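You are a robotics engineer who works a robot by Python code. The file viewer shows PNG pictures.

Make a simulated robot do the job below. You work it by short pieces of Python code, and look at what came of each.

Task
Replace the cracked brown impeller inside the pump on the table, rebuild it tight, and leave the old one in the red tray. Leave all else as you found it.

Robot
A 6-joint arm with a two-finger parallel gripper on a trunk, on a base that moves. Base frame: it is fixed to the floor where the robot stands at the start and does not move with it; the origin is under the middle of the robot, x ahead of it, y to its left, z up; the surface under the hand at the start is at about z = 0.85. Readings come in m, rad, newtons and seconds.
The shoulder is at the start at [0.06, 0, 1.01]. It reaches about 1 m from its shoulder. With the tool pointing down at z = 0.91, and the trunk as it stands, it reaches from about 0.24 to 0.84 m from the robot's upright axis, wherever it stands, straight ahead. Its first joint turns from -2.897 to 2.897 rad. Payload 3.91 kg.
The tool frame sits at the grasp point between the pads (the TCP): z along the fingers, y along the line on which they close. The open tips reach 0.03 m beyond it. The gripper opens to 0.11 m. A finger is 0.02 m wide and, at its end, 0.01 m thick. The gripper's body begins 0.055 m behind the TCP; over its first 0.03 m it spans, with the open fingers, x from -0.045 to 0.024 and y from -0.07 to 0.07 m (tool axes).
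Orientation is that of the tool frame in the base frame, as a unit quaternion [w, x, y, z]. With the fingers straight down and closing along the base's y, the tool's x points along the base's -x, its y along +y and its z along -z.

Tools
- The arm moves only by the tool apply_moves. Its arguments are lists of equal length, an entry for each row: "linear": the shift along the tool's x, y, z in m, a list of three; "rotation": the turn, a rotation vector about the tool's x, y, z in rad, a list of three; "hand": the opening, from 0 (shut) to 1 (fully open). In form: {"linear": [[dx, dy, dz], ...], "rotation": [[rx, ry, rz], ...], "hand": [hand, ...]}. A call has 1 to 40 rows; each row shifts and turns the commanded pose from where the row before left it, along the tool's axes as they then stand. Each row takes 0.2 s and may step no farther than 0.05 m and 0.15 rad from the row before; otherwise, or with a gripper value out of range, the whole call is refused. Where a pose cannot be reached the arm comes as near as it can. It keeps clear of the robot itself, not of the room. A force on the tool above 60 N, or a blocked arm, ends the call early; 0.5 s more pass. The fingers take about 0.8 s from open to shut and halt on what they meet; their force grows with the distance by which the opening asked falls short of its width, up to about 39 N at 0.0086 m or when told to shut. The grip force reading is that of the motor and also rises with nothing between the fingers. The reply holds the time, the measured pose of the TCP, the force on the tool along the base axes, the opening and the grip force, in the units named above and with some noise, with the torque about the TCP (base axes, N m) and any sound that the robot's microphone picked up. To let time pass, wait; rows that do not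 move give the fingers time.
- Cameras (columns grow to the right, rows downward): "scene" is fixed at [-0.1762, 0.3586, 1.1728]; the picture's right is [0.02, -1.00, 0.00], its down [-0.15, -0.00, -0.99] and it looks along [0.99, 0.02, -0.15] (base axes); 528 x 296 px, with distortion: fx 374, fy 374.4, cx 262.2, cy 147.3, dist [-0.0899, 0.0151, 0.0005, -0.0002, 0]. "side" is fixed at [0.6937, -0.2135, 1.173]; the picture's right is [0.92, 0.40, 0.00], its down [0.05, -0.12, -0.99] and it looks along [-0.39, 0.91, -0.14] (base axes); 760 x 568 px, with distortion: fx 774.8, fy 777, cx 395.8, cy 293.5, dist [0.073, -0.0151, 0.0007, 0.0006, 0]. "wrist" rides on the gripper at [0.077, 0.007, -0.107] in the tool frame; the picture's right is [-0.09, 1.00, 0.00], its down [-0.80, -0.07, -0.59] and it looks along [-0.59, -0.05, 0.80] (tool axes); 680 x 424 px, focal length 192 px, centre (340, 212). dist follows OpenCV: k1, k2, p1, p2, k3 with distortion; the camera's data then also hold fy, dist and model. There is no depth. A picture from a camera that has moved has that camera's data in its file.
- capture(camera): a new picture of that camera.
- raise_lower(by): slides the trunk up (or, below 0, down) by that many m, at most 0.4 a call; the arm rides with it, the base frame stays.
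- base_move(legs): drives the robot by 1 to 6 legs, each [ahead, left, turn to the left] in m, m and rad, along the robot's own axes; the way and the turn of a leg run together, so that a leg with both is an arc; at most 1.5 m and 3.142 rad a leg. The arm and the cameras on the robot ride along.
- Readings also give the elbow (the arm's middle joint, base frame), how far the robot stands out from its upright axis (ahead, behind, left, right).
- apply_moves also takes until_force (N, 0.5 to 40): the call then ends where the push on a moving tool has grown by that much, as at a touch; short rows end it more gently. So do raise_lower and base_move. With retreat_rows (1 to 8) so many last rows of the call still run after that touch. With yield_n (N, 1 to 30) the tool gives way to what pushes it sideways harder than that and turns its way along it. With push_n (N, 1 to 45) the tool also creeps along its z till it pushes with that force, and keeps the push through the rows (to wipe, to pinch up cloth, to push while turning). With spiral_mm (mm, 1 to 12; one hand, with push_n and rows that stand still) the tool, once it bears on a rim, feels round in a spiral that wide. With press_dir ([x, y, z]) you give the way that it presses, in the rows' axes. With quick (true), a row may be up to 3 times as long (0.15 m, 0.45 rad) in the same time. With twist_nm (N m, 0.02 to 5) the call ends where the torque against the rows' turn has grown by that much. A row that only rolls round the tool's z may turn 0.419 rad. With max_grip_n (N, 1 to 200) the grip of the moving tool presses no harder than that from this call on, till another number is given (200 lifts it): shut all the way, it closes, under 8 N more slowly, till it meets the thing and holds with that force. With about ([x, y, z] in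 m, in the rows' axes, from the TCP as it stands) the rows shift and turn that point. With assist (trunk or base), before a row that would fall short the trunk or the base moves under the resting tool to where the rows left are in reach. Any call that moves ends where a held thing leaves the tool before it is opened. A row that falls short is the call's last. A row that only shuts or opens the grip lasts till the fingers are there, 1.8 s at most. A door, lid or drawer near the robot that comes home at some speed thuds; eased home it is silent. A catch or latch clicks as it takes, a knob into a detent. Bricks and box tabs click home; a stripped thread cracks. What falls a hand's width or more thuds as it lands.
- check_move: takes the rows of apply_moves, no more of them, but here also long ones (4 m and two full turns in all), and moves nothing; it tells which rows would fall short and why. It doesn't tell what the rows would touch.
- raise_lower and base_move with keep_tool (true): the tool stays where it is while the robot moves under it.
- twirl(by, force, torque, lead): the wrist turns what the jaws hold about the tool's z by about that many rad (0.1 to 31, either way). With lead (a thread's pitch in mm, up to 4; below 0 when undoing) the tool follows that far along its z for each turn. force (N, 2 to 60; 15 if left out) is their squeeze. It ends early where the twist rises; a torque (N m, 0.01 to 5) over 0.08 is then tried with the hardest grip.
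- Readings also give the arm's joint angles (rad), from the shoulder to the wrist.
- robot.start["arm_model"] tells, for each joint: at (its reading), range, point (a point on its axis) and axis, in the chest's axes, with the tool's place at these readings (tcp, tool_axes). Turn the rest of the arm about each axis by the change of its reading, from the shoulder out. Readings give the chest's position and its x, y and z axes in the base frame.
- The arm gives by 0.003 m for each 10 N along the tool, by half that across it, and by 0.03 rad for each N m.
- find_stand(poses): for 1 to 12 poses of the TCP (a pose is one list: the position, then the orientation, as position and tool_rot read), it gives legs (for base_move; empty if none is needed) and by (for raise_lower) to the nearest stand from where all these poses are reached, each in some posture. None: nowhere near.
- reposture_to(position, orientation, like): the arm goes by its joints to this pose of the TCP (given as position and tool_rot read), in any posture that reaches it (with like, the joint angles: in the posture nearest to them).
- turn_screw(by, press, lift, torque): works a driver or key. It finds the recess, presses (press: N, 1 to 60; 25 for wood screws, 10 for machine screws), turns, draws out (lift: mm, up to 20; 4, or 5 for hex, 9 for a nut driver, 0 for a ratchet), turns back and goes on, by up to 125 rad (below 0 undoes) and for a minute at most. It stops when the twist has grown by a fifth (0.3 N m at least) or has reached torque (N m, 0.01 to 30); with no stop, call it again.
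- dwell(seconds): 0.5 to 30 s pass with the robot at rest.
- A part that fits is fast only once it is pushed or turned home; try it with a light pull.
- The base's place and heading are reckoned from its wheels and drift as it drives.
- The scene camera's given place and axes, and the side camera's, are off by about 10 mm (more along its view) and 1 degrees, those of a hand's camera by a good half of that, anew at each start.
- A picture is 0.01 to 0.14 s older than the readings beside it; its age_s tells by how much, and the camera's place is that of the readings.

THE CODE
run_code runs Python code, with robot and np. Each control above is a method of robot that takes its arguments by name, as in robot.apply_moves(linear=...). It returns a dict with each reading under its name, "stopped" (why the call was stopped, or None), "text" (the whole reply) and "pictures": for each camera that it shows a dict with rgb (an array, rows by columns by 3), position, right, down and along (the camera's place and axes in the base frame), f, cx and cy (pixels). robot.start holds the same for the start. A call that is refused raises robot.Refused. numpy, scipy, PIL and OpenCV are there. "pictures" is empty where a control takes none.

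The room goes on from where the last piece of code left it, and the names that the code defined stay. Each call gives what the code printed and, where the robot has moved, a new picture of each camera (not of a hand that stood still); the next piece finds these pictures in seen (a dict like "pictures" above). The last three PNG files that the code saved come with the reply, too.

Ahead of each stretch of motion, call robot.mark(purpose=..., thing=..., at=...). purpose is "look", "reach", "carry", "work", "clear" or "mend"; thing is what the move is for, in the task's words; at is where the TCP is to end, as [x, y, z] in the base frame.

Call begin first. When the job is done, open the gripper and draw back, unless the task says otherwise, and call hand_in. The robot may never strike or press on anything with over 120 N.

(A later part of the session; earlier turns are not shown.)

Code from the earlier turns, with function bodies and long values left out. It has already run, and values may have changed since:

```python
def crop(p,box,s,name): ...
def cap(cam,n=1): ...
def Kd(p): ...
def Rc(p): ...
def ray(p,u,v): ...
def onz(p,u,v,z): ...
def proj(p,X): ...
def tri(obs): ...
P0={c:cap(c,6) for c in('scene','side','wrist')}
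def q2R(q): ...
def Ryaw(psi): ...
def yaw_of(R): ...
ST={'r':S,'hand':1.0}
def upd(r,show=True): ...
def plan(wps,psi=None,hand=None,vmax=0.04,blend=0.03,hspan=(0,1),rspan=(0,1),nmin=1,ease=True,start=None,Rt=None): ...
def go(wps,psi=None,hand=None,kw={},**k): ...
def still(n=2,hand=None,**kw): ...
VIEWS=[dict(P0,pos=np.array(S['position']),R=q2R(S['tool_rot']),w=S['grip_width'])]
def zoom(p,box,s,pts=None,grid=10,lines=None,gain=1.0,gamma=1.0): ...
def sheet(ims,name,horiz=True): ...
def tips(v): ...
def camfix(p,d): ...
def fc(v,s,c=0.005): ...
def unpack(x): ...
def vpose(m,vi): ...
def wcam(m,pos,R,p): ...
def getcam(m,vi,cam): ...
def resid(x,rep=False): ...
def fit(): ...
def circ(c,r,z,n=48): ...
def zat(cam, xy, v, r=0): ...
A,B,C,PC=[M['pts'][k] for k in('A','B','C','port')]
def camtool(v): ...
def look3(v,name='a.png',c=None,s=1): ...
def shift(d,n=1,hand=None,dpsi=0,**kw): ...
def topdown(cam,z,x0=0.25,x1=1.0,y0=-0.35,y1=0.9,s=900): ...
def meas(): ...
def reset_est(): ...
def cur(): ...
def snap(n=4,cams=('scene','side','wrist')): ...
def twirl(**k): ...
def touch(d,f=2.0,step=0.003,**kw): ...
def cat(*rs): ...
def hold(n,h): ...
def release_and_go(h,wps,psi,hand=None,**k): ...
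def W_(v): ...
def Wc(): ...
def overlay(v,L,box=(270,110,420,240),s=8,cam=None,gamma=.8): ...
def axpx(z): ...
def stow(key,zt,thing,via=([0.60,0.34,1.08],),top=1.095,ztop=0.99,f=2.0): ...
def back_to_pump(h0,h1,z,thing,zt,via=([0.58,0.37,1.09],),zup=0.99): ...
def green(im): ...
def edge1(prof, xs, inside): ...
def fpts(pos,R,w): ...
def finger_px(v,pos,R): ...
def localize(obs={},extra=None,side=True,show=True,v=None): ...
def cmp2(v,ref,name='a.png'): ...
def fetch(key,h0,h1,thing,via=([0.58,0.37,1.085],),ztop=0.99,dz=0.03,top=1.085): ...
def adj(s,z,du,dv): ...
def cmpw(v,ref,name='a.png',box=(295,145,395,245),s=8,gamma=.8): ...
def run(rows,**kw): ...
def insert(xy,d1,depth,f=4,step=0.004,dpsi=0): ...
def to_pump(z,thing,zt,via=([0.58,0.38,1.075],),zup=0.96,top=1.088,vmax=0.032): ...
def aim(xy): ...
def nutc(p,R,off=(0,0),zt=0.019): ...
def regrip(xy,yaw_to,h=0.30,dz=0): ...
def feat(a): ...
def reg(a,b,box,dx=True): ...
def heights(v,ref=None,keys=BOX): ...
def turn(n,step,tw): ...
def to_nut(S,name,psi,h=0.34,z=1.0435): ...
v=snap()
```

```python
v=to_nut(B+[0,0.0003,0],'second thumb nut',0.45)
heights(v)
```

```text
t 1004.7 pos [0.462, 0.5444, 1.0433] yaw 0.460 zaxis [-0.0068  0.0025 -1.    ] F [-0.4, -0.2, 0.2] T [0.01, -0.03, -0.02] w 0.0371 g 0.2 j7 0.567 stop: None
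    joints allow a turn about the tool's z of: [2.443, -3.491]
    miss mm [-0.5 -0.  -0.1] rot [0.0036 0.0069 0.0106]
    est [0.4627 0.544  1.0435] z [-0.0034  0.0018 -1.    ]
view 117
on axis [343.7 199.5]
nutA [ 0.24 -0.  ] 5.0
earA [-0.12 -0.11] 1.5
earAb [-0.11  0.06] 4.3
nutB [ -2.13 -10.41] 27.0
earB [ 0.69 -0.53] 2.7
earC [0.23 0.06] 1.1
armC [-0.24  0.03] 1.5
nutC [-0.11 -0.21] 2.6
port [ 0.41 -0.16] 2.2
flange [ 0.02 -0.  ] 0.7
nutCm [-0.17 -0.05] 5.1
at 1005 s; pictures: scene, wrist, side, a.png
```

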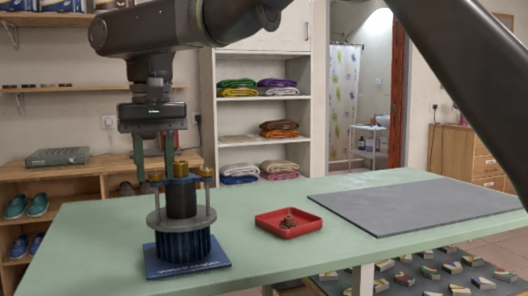

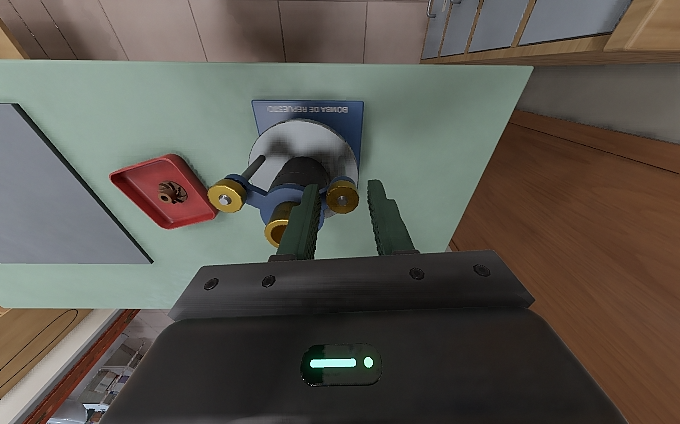

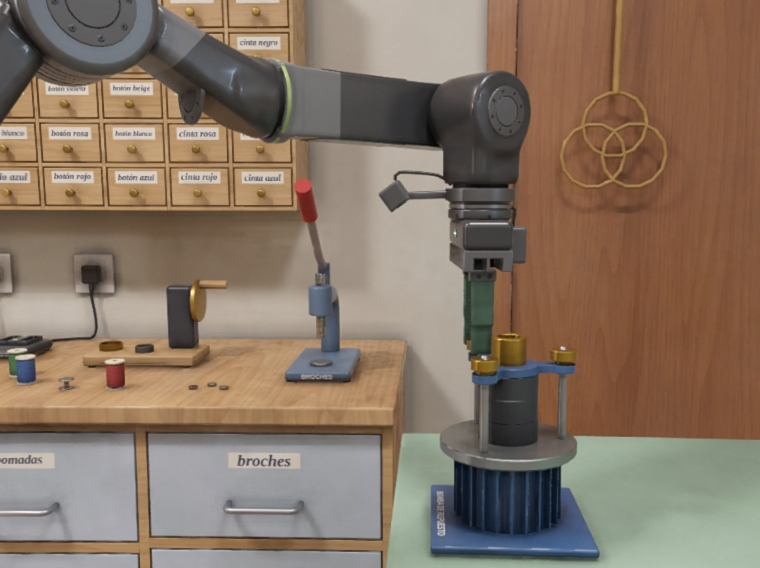

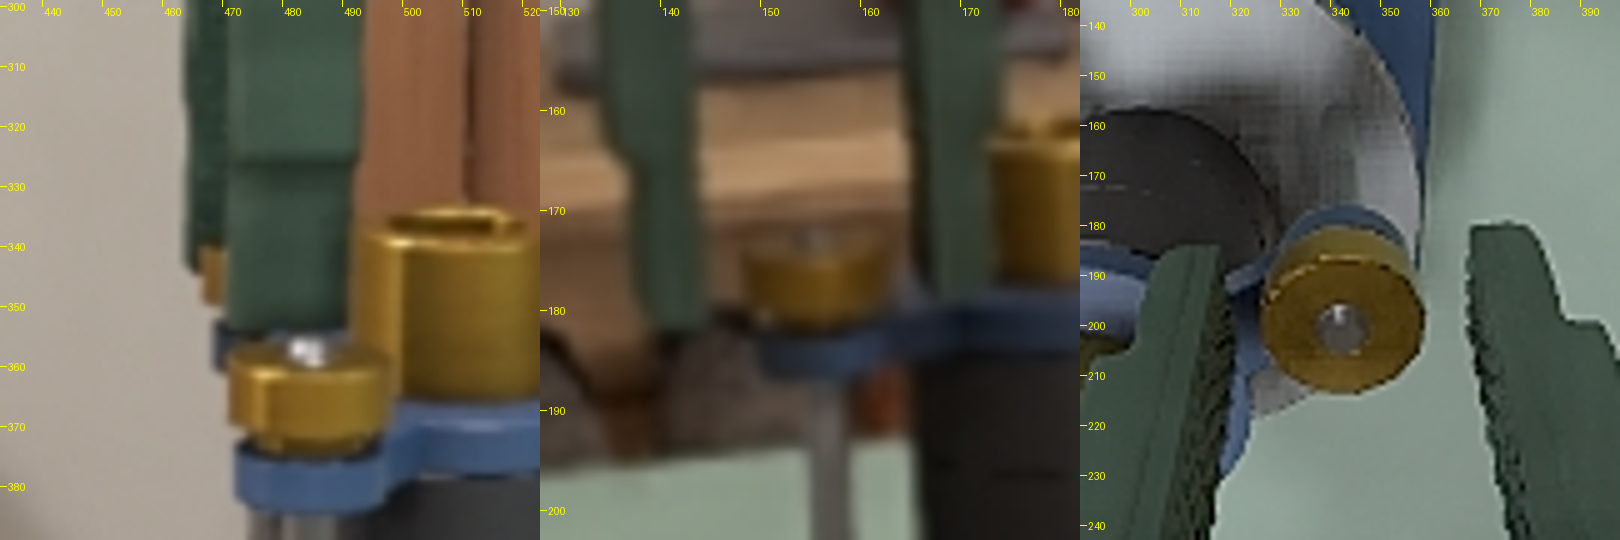

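```python
robot.mark(purpose='work',thing='second thumb nut',at=[0.463,0.5437,1.043])
r=run(dict(linear=[[-0.0005,-0.0006,-0.0003]],rotation=[[0,0,0]],hand=[0.0]),max_grip_n=200)
r=turn(26,0.08,0.35)
v=snap(); look3(v); heights(v)
```

```text
t 1005.5 pos [0.4634, 0.5438, 1.0454] yaw 0.460 zaxis [-0.0024  0.0015 -1.    ] F [-0.6, -0.2, 0.4] T [-0.01, 0.03, 0.01] w 0.0245 g 38.7 j7 0.567 stop: None
    joints allow a turn about the tool's z of: [2.443, -3.491]
    miss mm [-0.4 -0.2  1.5] rot [ 0.0002 -0.002   0.0064]
    est [0.4632 0.5436 1.0442] z [-0.0028  0.0018 -1.    ]
t 1011.8 pos [0.4622, 0.5439, 1.0449] yaw -1.027 zaxis [-0.0017  0.001  -1.    ] F [-0.3, -0.3, 1.1] T [0.04, -0.11, -0.05] w 0.0245 g 38.8 j7 2.056 stop: stopped in row 20: the torque grew by the amount asked; the commanded pose is now the measured one
    joints allow a turn about the tool's z of: [0.873, -5.061] | stopped in row 20: the torque grew by the amount asked; the commanded pose is now the measured one
    est [0.4634 0.5433 1.0444] z [-5.0e-04  1.2e-03 -1.0e+00]
turned 1.489
view 118
nutA [0.25 0.03] 4.0
earA [-0.13 -0.1 ] 1.5
earAb [-0.16 -0.04] 4.1
nutB [2.53 0.74] 19.4
earB [ 0.66 -0.32] 2.7
earC [0.35 0.02] 1.7
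armC [-0.2   0.04] 1.6
nutC [-0.03 -0.19] 2.0
port [0.29 0.04] 2.7
flange [ 0.01 -0.  ] 0.7
nutCm [-0.18 -0.06] 4.8
at 1012 s; pictures: scene, wrist, side, a.png
```

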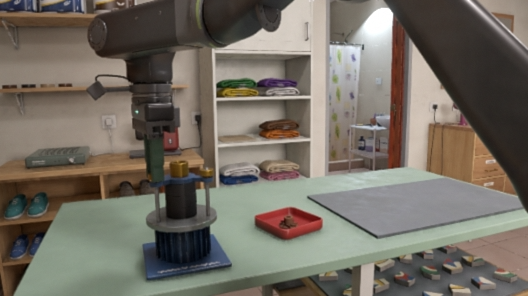

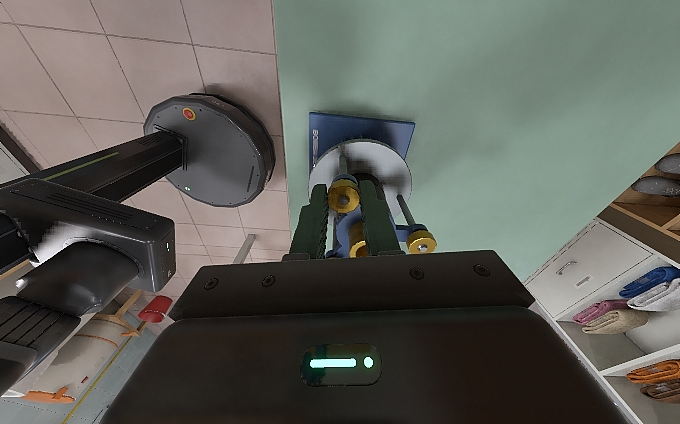

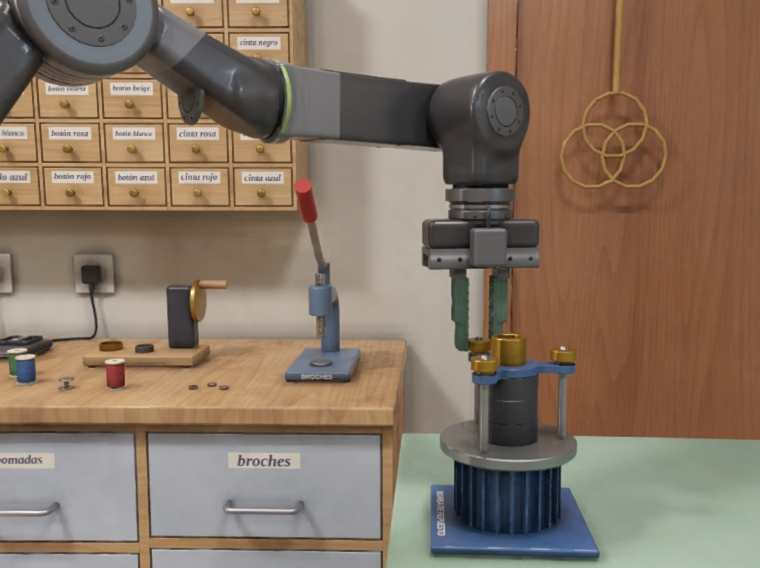

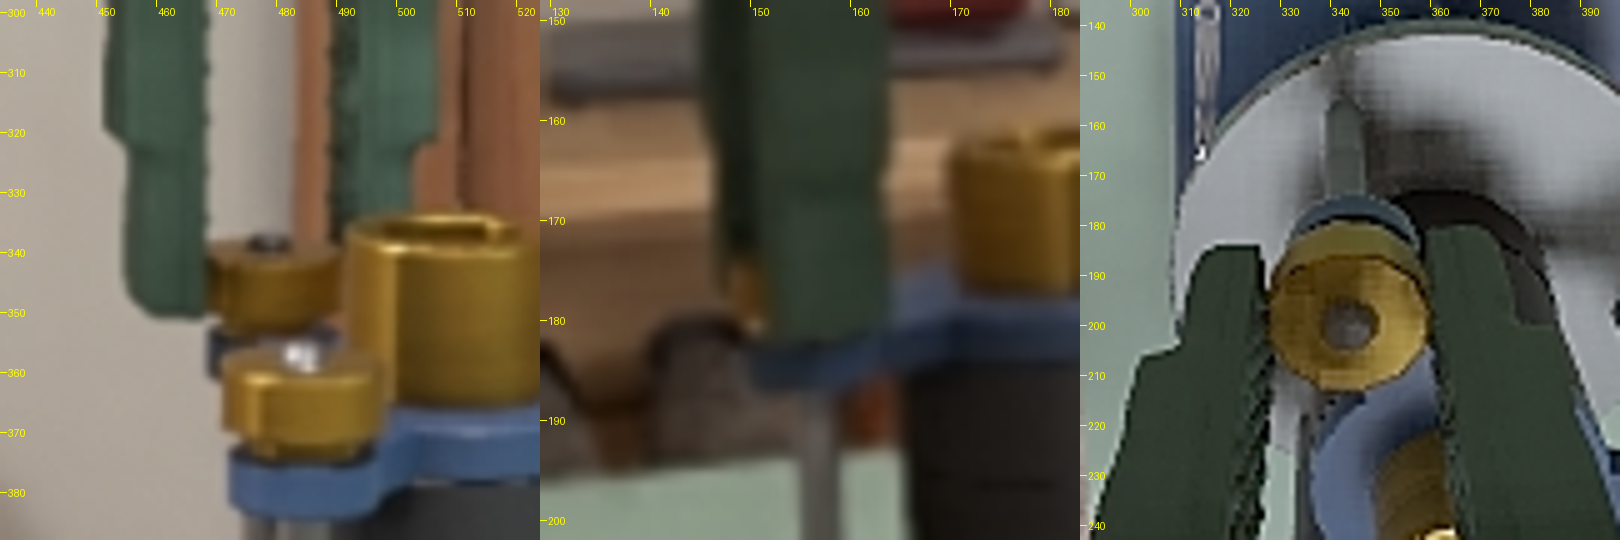

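```python
def nudge(a,n=2):
    j0=ST['r']['joint angles'][-1]
    r=run(dict(linear=[[0,0,0]]*(n+2),rotation=[[0,0,a/n]]*n+[[0,0,0]]*2,hand=[0.0]*(n+2)),twist_nm=0.6)
    print('turned',round(r['joint angles'][-1]-j0,3),'torque',r['wrist_torque']); return r
r=nudge(0.06)
```

```text
t 1013.0 pos [0.4622, 0.544, 1.0449] yaw -1.073 zaxis [ 0.  0. -1.] F [0.0, -0.9, 0.5] T [-0.12, 0.13, 0.26] w 0.0245 g 39.0 j7 2.101 stop: None
    mean force: [0.55, -0.67, 0.12] | joints allow a turn about the tool's z of: [0.873, -5.061]
    miss mm [-0.7  0.5 -0. ] rot [-0.0021 -0.0012  0.0141]
    est [0.4631 0.5435 1.0444] z [ 1.e-04  1.e-04 -1.e+00]
turned 0.045 torque [-0.12, 0.13, 0.26]
at 1013 s; pictures: scene, wrist, side
```

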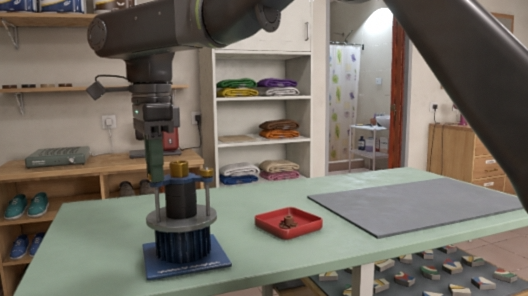

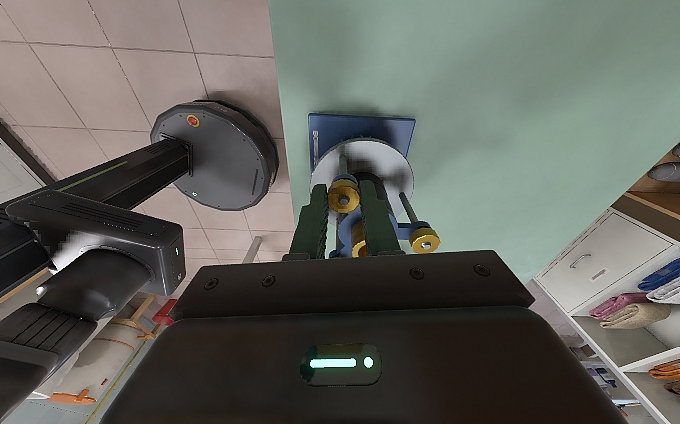

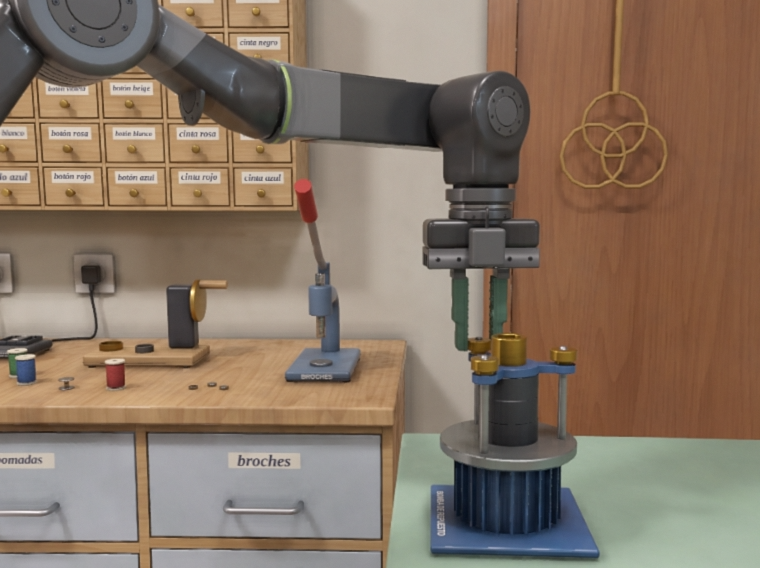

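```python
r=nudge(0.06)
v=snap(); cmpw(v,VIEWS[118],box=(315,170,375,230),s=12)
```

```text
t 1013.9 pos [0.4622, 0.544, 1.0449] yaw -1.132 zaxis [ 5.0e-04  4.4e-03 -1.0e+00] F [1.5, 0.2, 0.3] T [-0.1, 0.09, 0.32] w 0.0245 g 39.4 j7 2.161 stop: None
    mean force: [0.7, -0.17, 0.28] | joints allow a turn about the tool's z of: [0.698, -5.061]
    miss mm [ 0.4 -0.1  0.4] rot [ 0.0043 -0.0004  0.0081]
    est [0.4632 0.5435 1.0445] z [ 2.0e-04  1.5e-03 -1.0e+00]
turned 0.06 torque [-0.1, 0.09, 0.32]
view 119
at 1014 s; pictures: scene, wrist, side, a.png
```

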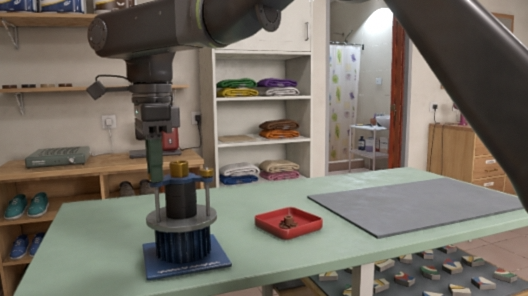

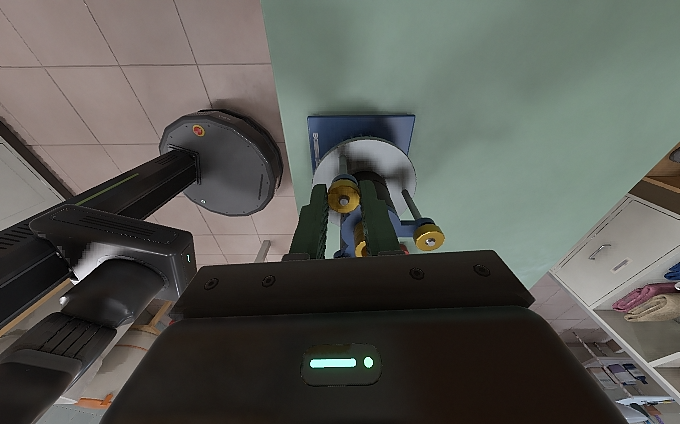

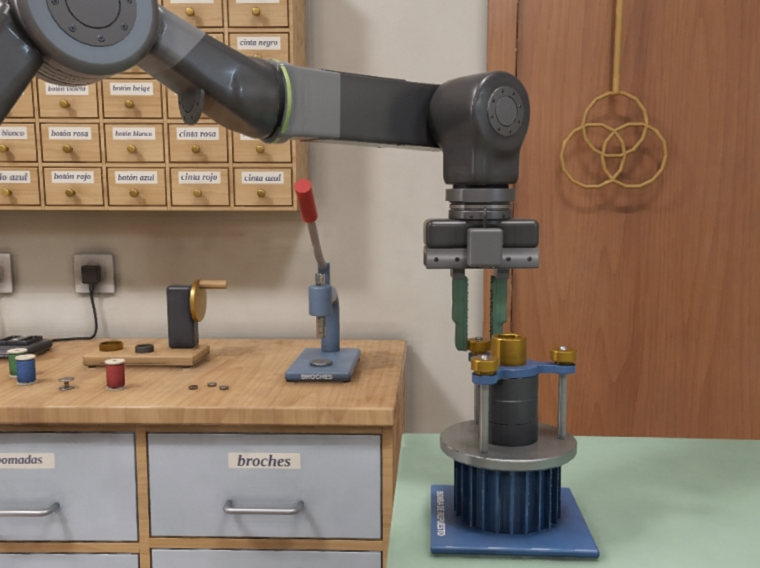

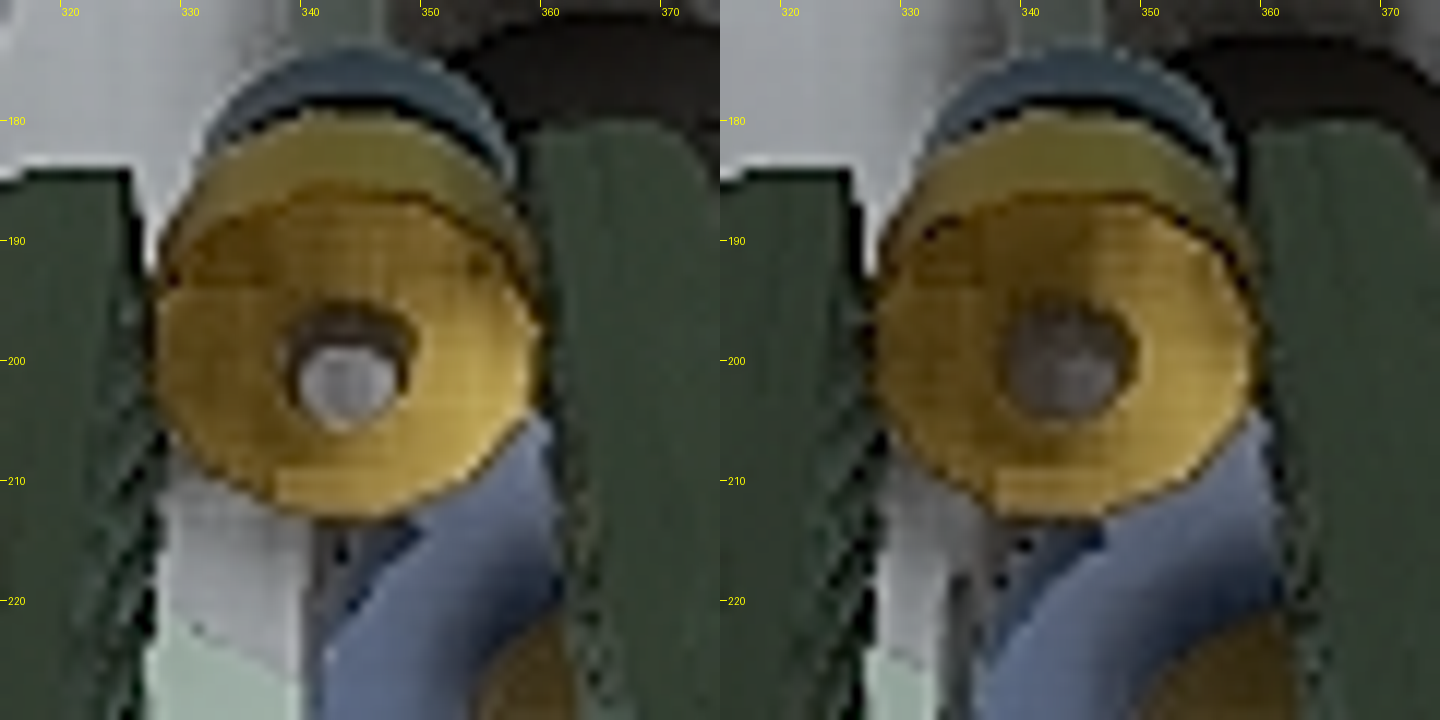

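```python
v=to_nut(A,'first thumb nut',-0.95,h=0.33)
heights(v)
```

```text
t 1016.6 pos [0.4949, 0.4601, 1.0442] yaw -0.959 zaxis [ 0.001   0.0062 -1.    ] F [-0.4, 0.4, 0.4] T [-0.02, 0.01, 0.0] w 0.0365 g 0.2 j7 1.874 stop: None
    joints allow a turn about the tool's z of: [1.047, -4.887]
    miss mm [0.1 0.6 0.1] rot [ 0.0055 -0.0017 -0.009 ]
    est [0.4948 0.4595 1.0435] z [ 4.0e-04  1.4e-03 -1.0e+00]
view 120
on axis [343.7 199.5]
nutA [0.56 0.14] 5.7
earA [-0.12 -0.21] 1.9
earAb [-0.02  0.08] 8.1
nutB [2.29 0.41] 20.1
earB [-1.69  0.56] 15.7
earC [ 0.4 -0. ] 2.1
armC [-2.   -0.06] 3.9
nutC [-0.15 -0.06] 2.8
port [-2.68  9.44] 11.7
flange [ 0.01 -0.02] 1.3
nutCm [ 0.44 -0.02] 12.3
at 1017 s; pictures: scene, wrist, side, a.png
```

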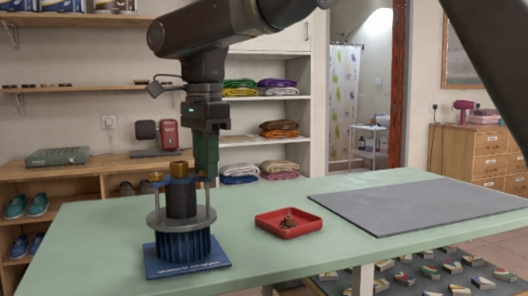

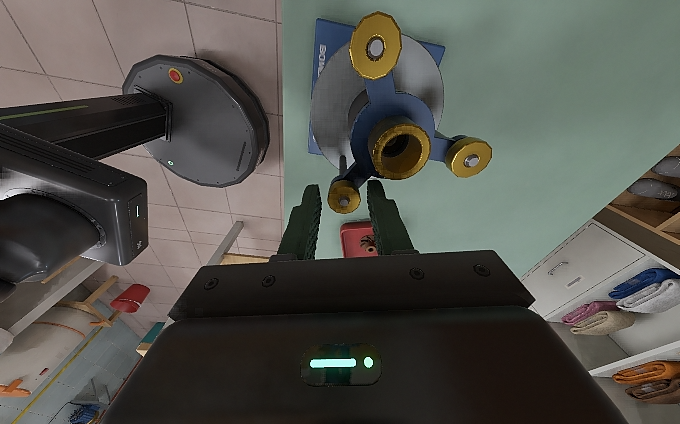

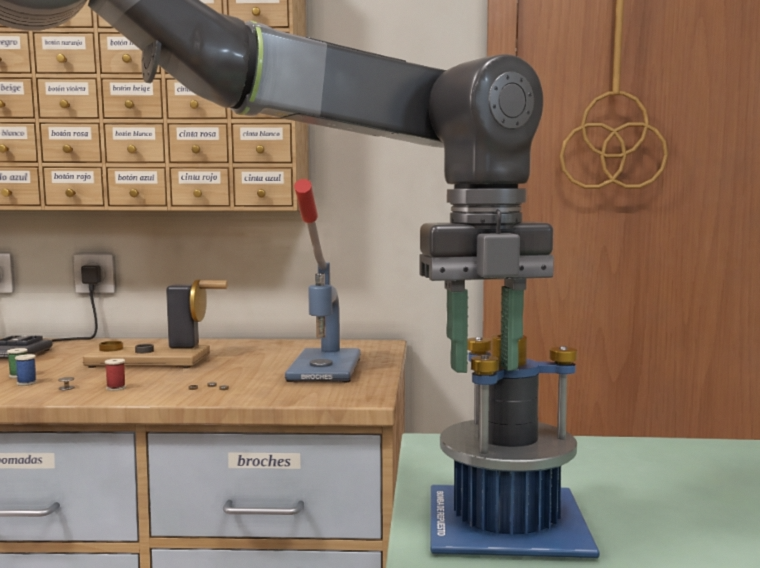

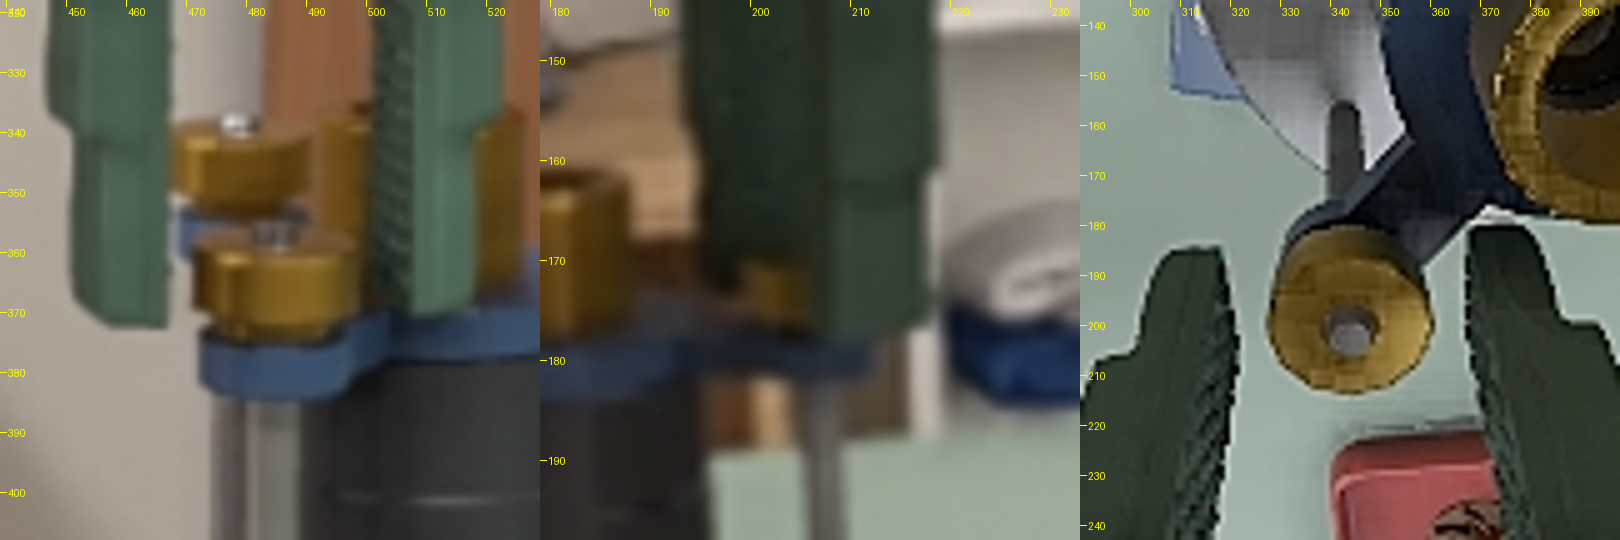

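```python
def tighten(dx,dy,target=0.33,maxn=5):
    r=run(dict(linear=[[dx,dy,0]],rotation=[[0,0,0]],hand=[0.0]))
    a=0.14
    for i in range(maxn):
        r=nudge(a); T=r['wrist_torque'][2]
        if T>=target or r['stopped'] or r['joint angles'][-1]>2.65 or 'sound' in r['text'].lower(): break
        a=float(np.clip((target+0.04-T)/1.2,0.05,0.2))
    print(r['text']); return r
robot.mark(purpose='work',thing='first thumb nut',at=[0.495,0.4595,1.0435])
r=tighten(-0.0004,0.0002)
v=snap(); look3(v); heights(v)
```

```text
t 1017.3 pos [0.495, 0.4602, 1.0441] yaw -0.959 zaxis [-0.0026  0.0036 -1.    ] F [0.2, 0.4, 0.1] T [0.01, 0.07, 0.13] w 0.0233 g 39.3 j7 1.873 stop: None
    joints allow a turn about the tool's z of: [1.047, -4.887]
    miss mm [-0.2  0.7 -0.1] rot [ 0.0023  0.0008 -0.0056]
    est [0.4952 0.4595 1.0435] z [ 2.e-04  2.e-03 -1.e+00]
t 1018.6 pos [0.4952, 0.4603, 1.0441] yaw -1.082 zaxis [-7.0e-04  2.7e-03 -1.0e+00] F [-0.6, -0.6, 0.6] T [0.04, -0.18, 0.36] w 0.0243 g 38.8 j7 2.0 stop: None
    mean force: [0.28, 0.75, 0.54] | joints allow a turn about the tool's z of: [0.873, -4.887]
    miss mm [ 0.3  0.2 -0.5] rot [0.0009 0.0013 0.0111]
    est [0.4953 0.4596 1.0434] z [-1.0e-04  2.2e-03 -1.0e+00]
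turned 0.127 torque [0.04, -0.18, 0.36]
time_s: 1018.6
position: [0.4952, 0.4603, 1.0441]
tool_rot: [-0.001, 0.515, 0.857, 0.001]
ft_force: [-0.6, -0.6, 0.6]
mean force: [0.28, 0.75, 0.54]
wrist_torque: [0.04, -0.18, 0.36]
grip_width: 0.0243
grasp_force: 38.8
joint angles: [-0.915, 0.808, 0.0, 0.885, 0.003, 1.447, 2.0]
elbow: [0.2297, 0.2192, 1.3454]
joints allow a turn about the tool's z of: [0.873, -4.887]
trunk travel left (down, up): [-0.425, 0.115]
robot x, y, heading: [-0.0004, 0.0024, 0.005]
stands out: [0.556, 0.28, 0.558, 0.28]
chest position: [0.0, 0.0015, 1.0099]
chest axes: [[1.0, -0.0001, -0.0009], [0.0, 1.0, -0.0018], [0.0009, 0.0018, 1.0]]
view 121
nutA [1.45 0.15] 15.9
earA [-0.13 -0.26] 2.0
earAb [0.01 0.04] 8.0
nutB [-1.07 -1.71] 27.9
earB [-0.79  5.77] 17.7
earC [ 0.39 -0.  ] 2.2
armC [-2.06 -0.06] 4.1
nutC [-0.16 -0.07] 2.8
port [0.17 0.17] 11.1
flange [0.   0.01] 1.4
nutCm [ 0.42 -0.02] 12.2
at 1019 s; pictures: scene, wrist, side, a.png
```

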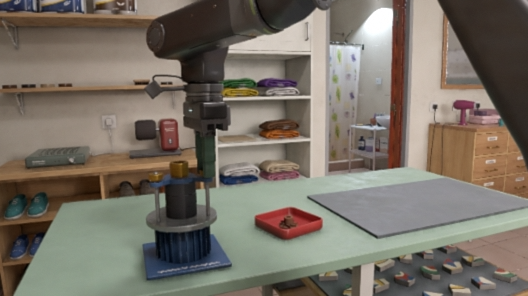

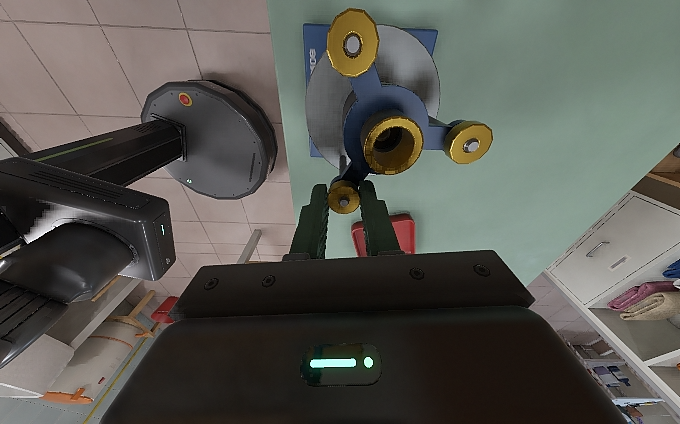

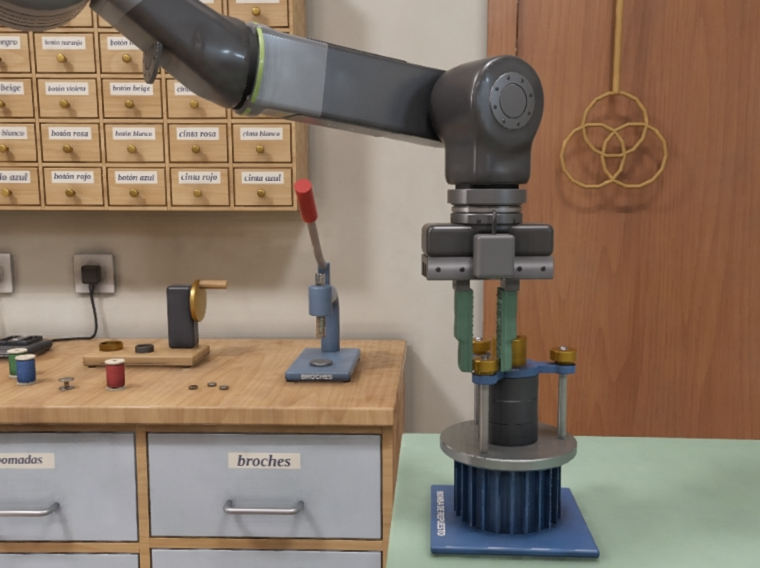

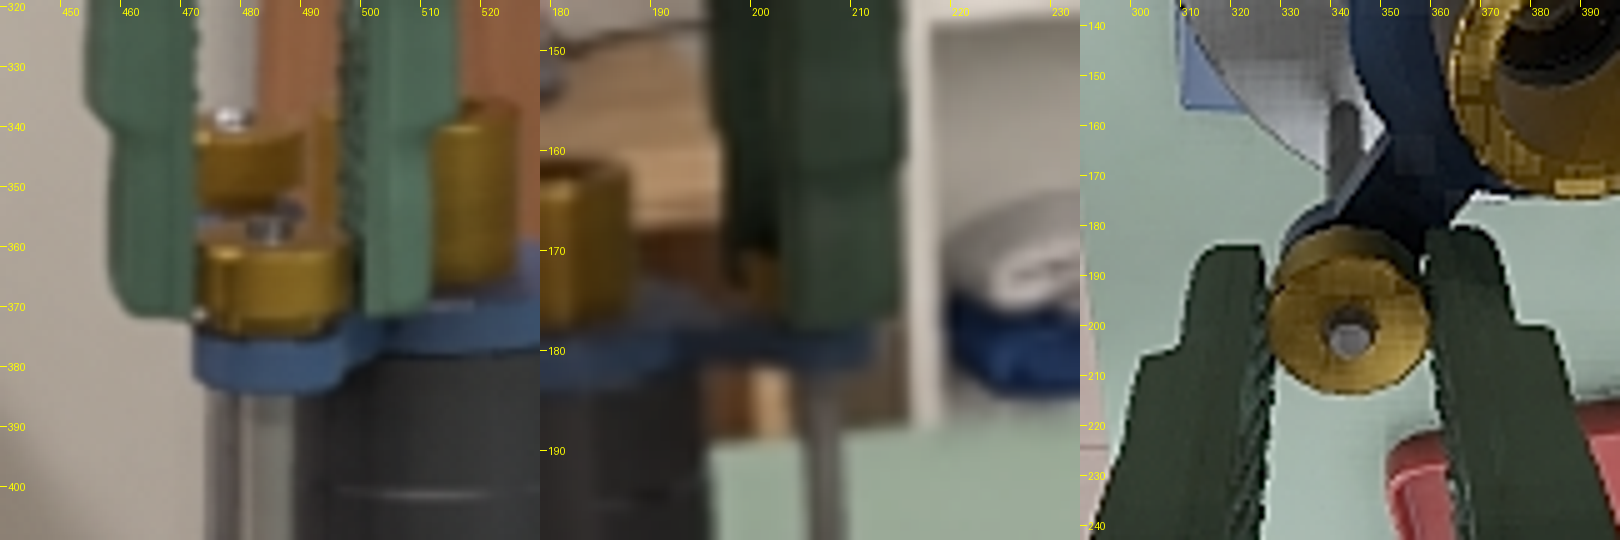

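```python
v=to_nut(C+[0.0005,-0.0005,0],'third thumb nut',-0.3,h=0.33)
heights(v)
```

```text
t 1021.8 pos [0.5545, 0.5279, 1.0424] yaw -0.307 zaxis [-0.0023 -0.0017 -1.    ] F [-0.4, 0.1, -0.2] T [0.0, -0.01, 0.0] w 0.036 g 0.0 j7 1.216 stop: None
    joints allow a turn about the tool's z of: [1.745, -4.189]
    miss mm [ 2.8 -1.4 -1.3] rot [-0.001   0.0009 -0.0062]
    est [0.5531 0.5283 1.0432] z [-2.e-04 -3.e-04 -1.e+00]
view 122
on axis [343.7 199.7]
nutA [ 0.14 -0.05] 4.3
earA [-0.12 -0.16] 1.6
earAb [-0.08  0.06] 5.7
nutB [0.26 0.04] 4.2
earB [ 0.68 -0.03] 2.4
earC [0.45 0.  ] 2.7
armC [ 1.01 -0.44] 11.4
nutC [-0.89 -0.19] 7.9
port [0.15 0.08] 8.0
flange [ 0.01 -0.02] 3.2
nutCm [3.6 1.9] 21.7
at 1022 s; pictures: scene, wrist, side, a.png
```

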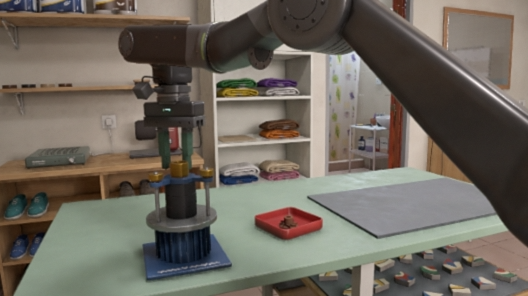

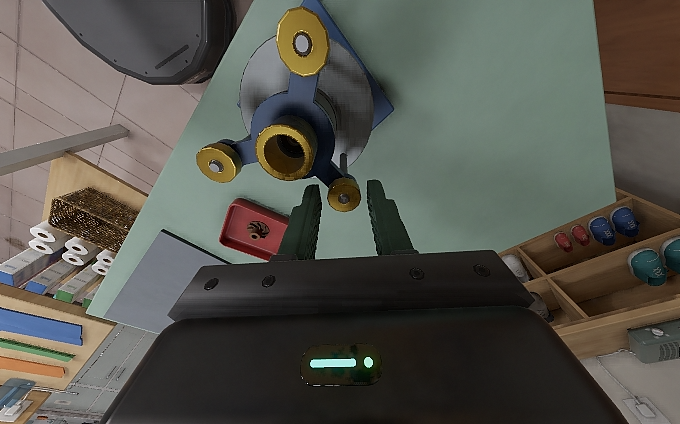

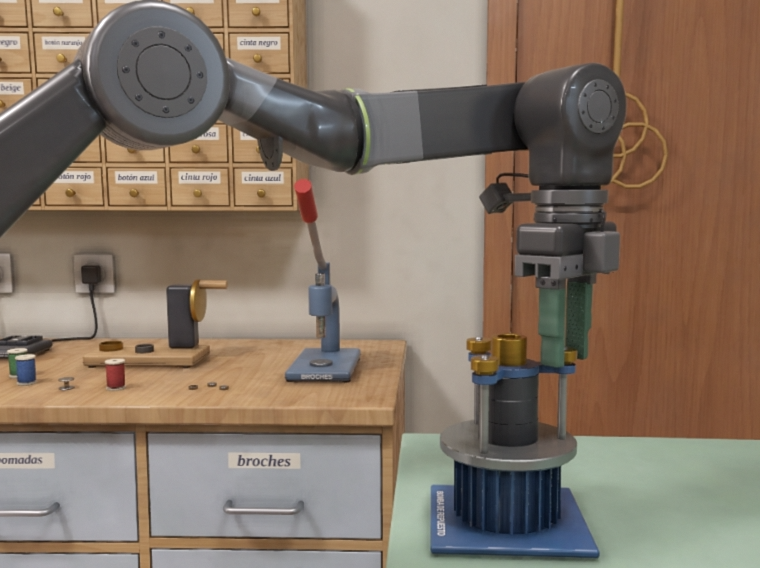

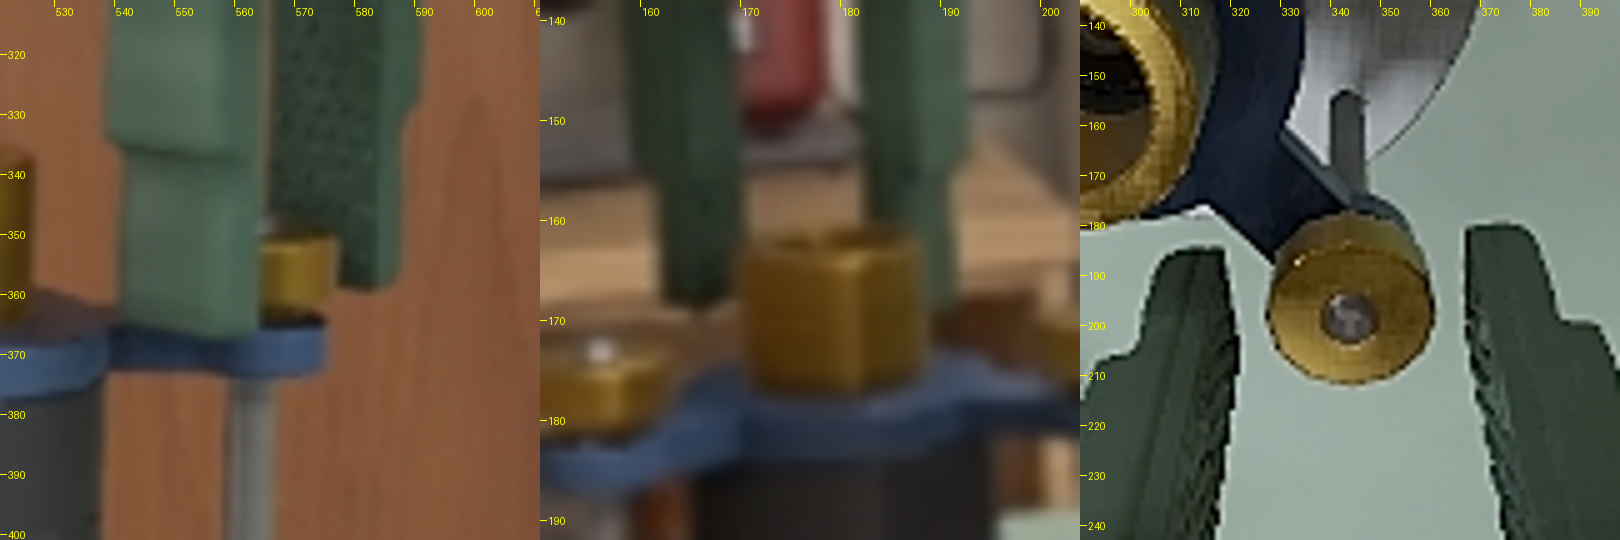

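```python
robot.mark(purpose='work',thing='third thumb nut',at=[0.552,0.529,1.043])
r=tighten(0.0013,0.0001)
v=snap(); look3(v); heights(v)
```

```text
t 1022.6 pos [0.5528, 0.5297, 1.0419] yaw -0.305 zaxis [-0.0017  0.0023 -1.    ] F [2.8, 3.0, 0.3] T [0.05, -0.01, 0.02] w 0.023 g 38.7 j7 1.216 stop: None
    joints allow a turn about the tool's z of: [1.745, -4.189]
    miss mm [ 1.2  0.2 -1.6] rot [ 0.0017  0.0016 -0.0027]
    est [0.5522 0.5288 1.0428] z [-6.e-04  2.e-04 -1.e+00]
t 1023.5 pos [0.5528, 0.5298, 1.0418] yaw -0.443 zaxis [-3.9e-03  9.0e-04 -1.0e+00] F [1.5, 0.7, -0.9] T [-0.08, 0.04, 0.16] w 0.023 g 39.3 j7 1.354 stop: None
    mean force: [2.35, 1.37, 0.05] | joints allow a turn about the tool's z of: [1.571, -4.363]
    miss mm [ 1.1  0.  -0.8] rot [0.0002 0.0012 0.    ]
    est [0.5524 0.5288 1.0426] z [-9.e-04  2.e-04 -1.e+00]
turned 0.138 torque [-0.08, 0.04, 0.16]
t 1024.4 pos [0.5528, 0.5298, 1.0418] yaw -0.611 zaxis [-0.0025 -0.0013 -1.    ] F [2.8, -0.1, 0.7] T [-0.2, 0.07, 0.22] w 0.023 g 38.6 j7 1.522 stop: None
    mean force: [3.0, 0.37, -0.15] | joints allow a turn about the tool's z of: [1.396, -4.538]
    miss mm [ 0.3  0.1 -0.7] rot [-0.0008  0.0008  0.0071]
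    est [0.5525 0.5289 1.0424] z [-0.0011  0.     -1.    ]
turned 0.168 torque [-0.2, 0.07, 0.22]
t 1025.3 pos [0.5528, 0.5298, 1.0418] yaw -0.735 zaxis [-0.0026 -0.0011 -1.    ] F [5.0, 1.3, -0.5] T [-0.02, 0.02, 0.26] w 0.023 g 39.2 j7 1.648 stop: None
    mean force: [3.51, 0.06, -0.14] | joints allow a turn about the tool's z of: [1.222, -4.538]
    miss mm [ 0.6 -0.2 -1.3] rot [-0.0016 -0.0002  0.0062]
    est [0.5527 0.5288 1.0421] z [-1.1e-03 -4.0e-04 -1.0e+00]
turned 0.126 torque [-0.02, 0.02, 0.26]
t 1026.2 pos [0.5528, 0.5299, 1.0418] yaw -0.830 zaxis [-8.0e-04 -1.8e-03 -1.0e+00] F [4.1, -0.1, 0.6] T [-0.17, 0.14, 0.4] w 0.023 g 39.1 j7 1.74 stop: None
    mean force: [3.4, 0.22, -0.26] | joints allow a turn about the tool's z of: [1.222, -4.712]
    miss mm [ 0.3  0.3 -0.4] rot [-0.0022 -0.0012  0.002 ]
    est [0.5527 0.5289 1.042 ] z [-8.e-04 -9.e-04 -1.e+00]
turned 0.092 torque [-0.17, 0.14, 0.4]
time_s: 1026.2
position: [0.5528, 0.5299, 1.0418]
tool_rot: [0.0, 0.403, 0.915, -0.001]
ft_force: [4.1, -0.1, 0.6]
mean force: [3.4, 0.22, -0.26]
wrist_torque: [-0.17, 0.14, 0.4]
grip_width: 0.023
grasp_force: 39.1
joint angles: [-0.913, 1.07, 0.0, 0.391, -0.002, 1.677, 1.74]
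elbow: [0.2759, 0.28, 1.2572]
joints allow a turn about the tool's z of: [1.222, -4.712]
trunk travel left (down, up): [-0.425, 0.115]
robot x, y, heading: [-0.0004, 0.0024, 0.005]
stands out: [0.61, 0.28, 0.618, 0.28]
chest position: [0.0028, 0.0035, 1.0095]
chest axes: [[1.0, 0.0, -0.0018], [0.0, 1.0, -0.0023], [0.0018, 0.0023, 1.0]]
view 123
nutA [ 0.16 -0.08] 3.9
earA [-0.12 -0.17] 1.7
earAb [-0.09  0.07] 5.1
nutB [0.31 0.05] 4.3
earB [ 0.71 -0.05] 1.8
earC [0.47 0.04] 2.1
armC [-0.48  0.43] 7.8
nutC [3.11 0.64] 7.9
port [0.37 0.09] 7.7
flange [ 0.   -0.04] 2.6
nutCm [1.14 1.78] 19.6
at 1026 s; pictures: scene, wrist, side, a.png
```

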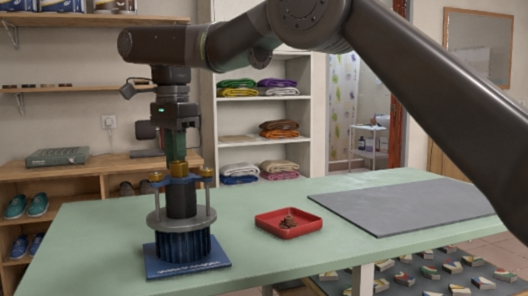

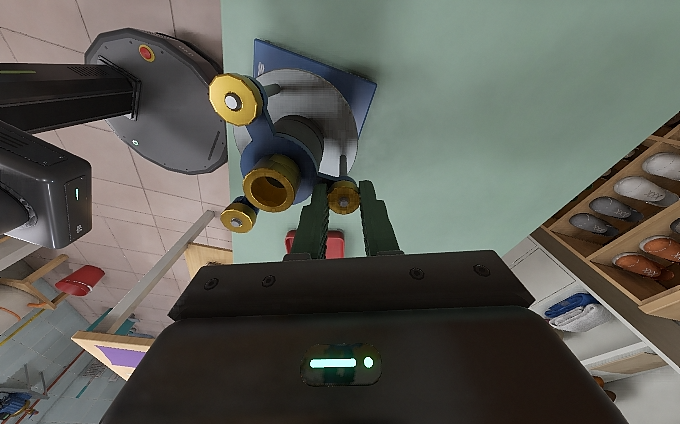

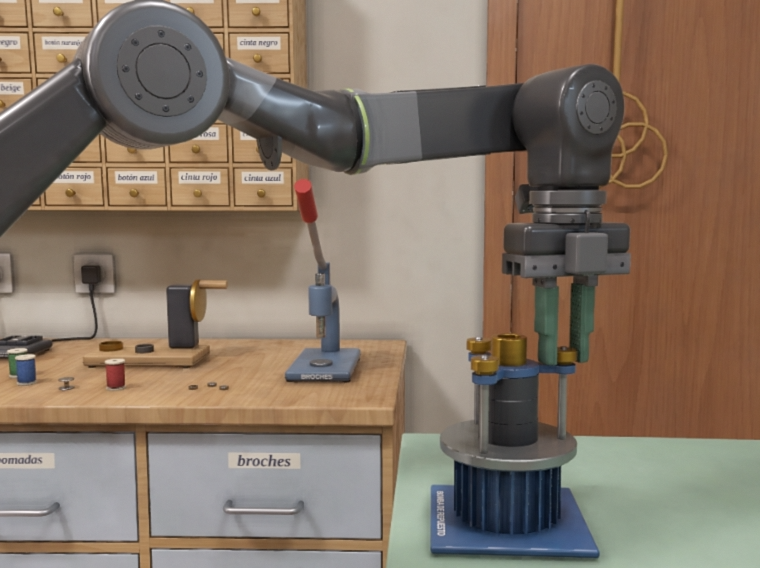

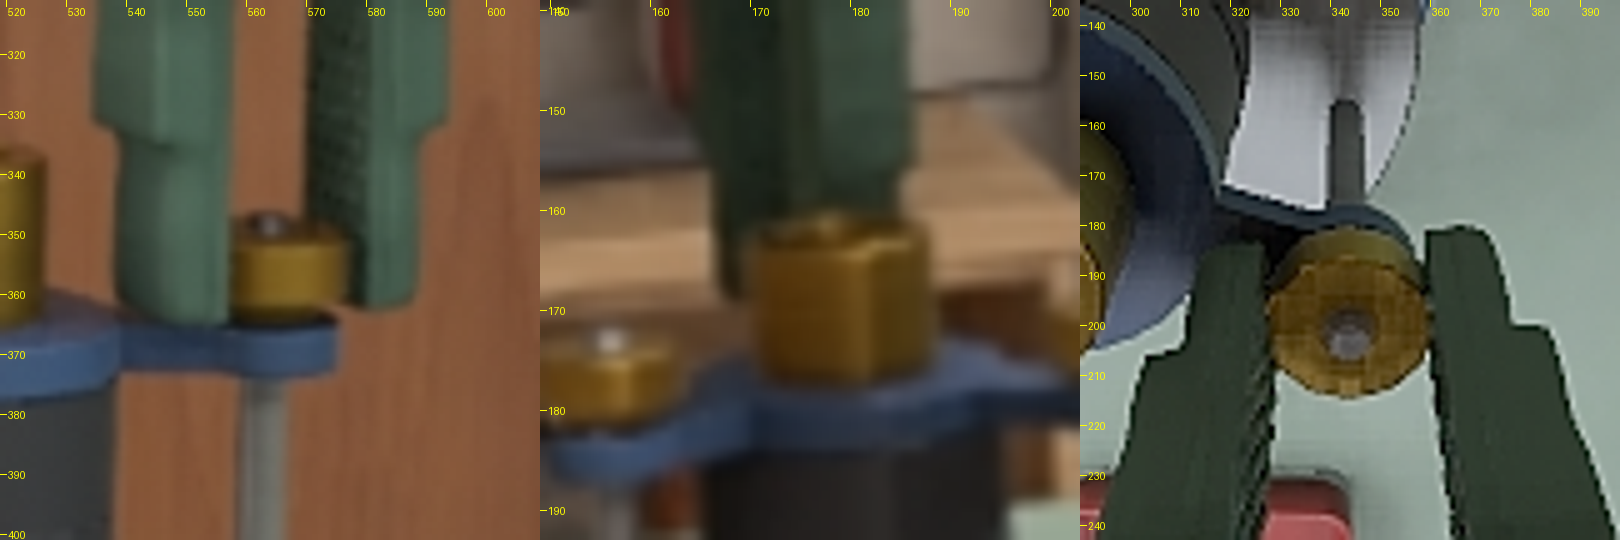

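```python
p,R=cur()
robot.mark(purpose='clear',thing='pump',at=[0.47,0.33,1.14])
r=release_and_go(0.33,[[p[0],p[1],1.085],[0.52,0.45,1.11],[0.47,0.33,1.14]],0.2,hand=0.8,vmax=0.035,blend=[0.012,0.04],hspan=(0.35,0.9),rspan=(0.2,1.0))
v=snap(); heights(v)
sheet([zoom(x['side'],(420,320,610,565),4,gamma=.8) for x in (v,P0)],'a.png')
sheet([zoom(x['scene'],(120,150,528,296),4,gamma=.9,grid=0) for x in (v,P0)],'b.png',horiz=False)
zoom(v['wrist'],(150,60,560,270),4,grid=0).save('c.png')
```

```text
t 1030.5 pos [0.4657, 0.3314, 1.1407] yaw 0.192 zaxis [ 4.e-03  4.e-04 -1.e+00] F [-0.7, -0.7, 0.8] T [-0.03, -0.02, -0.01] w 0.0883 g 0.1 j7 0.618 stop: None
    joints allow a turn about the tool's z of: [2.269, -3.491]
    miss mm [-4.3  0.8  1.1] rot [ 0.0008 -0.0044 -0.0075]
    est [0.4671 0.3305 1.1408] z [ 1.1e-03  2.0e-04 -1.0e+00]
view 124
nutA [ 0.16 -0.04] 3.3
earA [-0.15 -0.1 ] 1.2
earAb [-0.07 -0.07] 2.7
nutB [0.29 0.04] 4.3
earB [ 0.69 -0.05] 1.6
earC [0.33 0.1 ] 1.4
armC [-0.14  0.08] 1.8
nutC [-0.1  -0.11] 2.5
port [ 0.37 -0.01] 2.1
flange [0.02 0.  ] 1.0
nutCm [-0.1   0.05] 5.5
at 1031 s; pictures: scene, wrist, side, a.png, b.png, c.png
```

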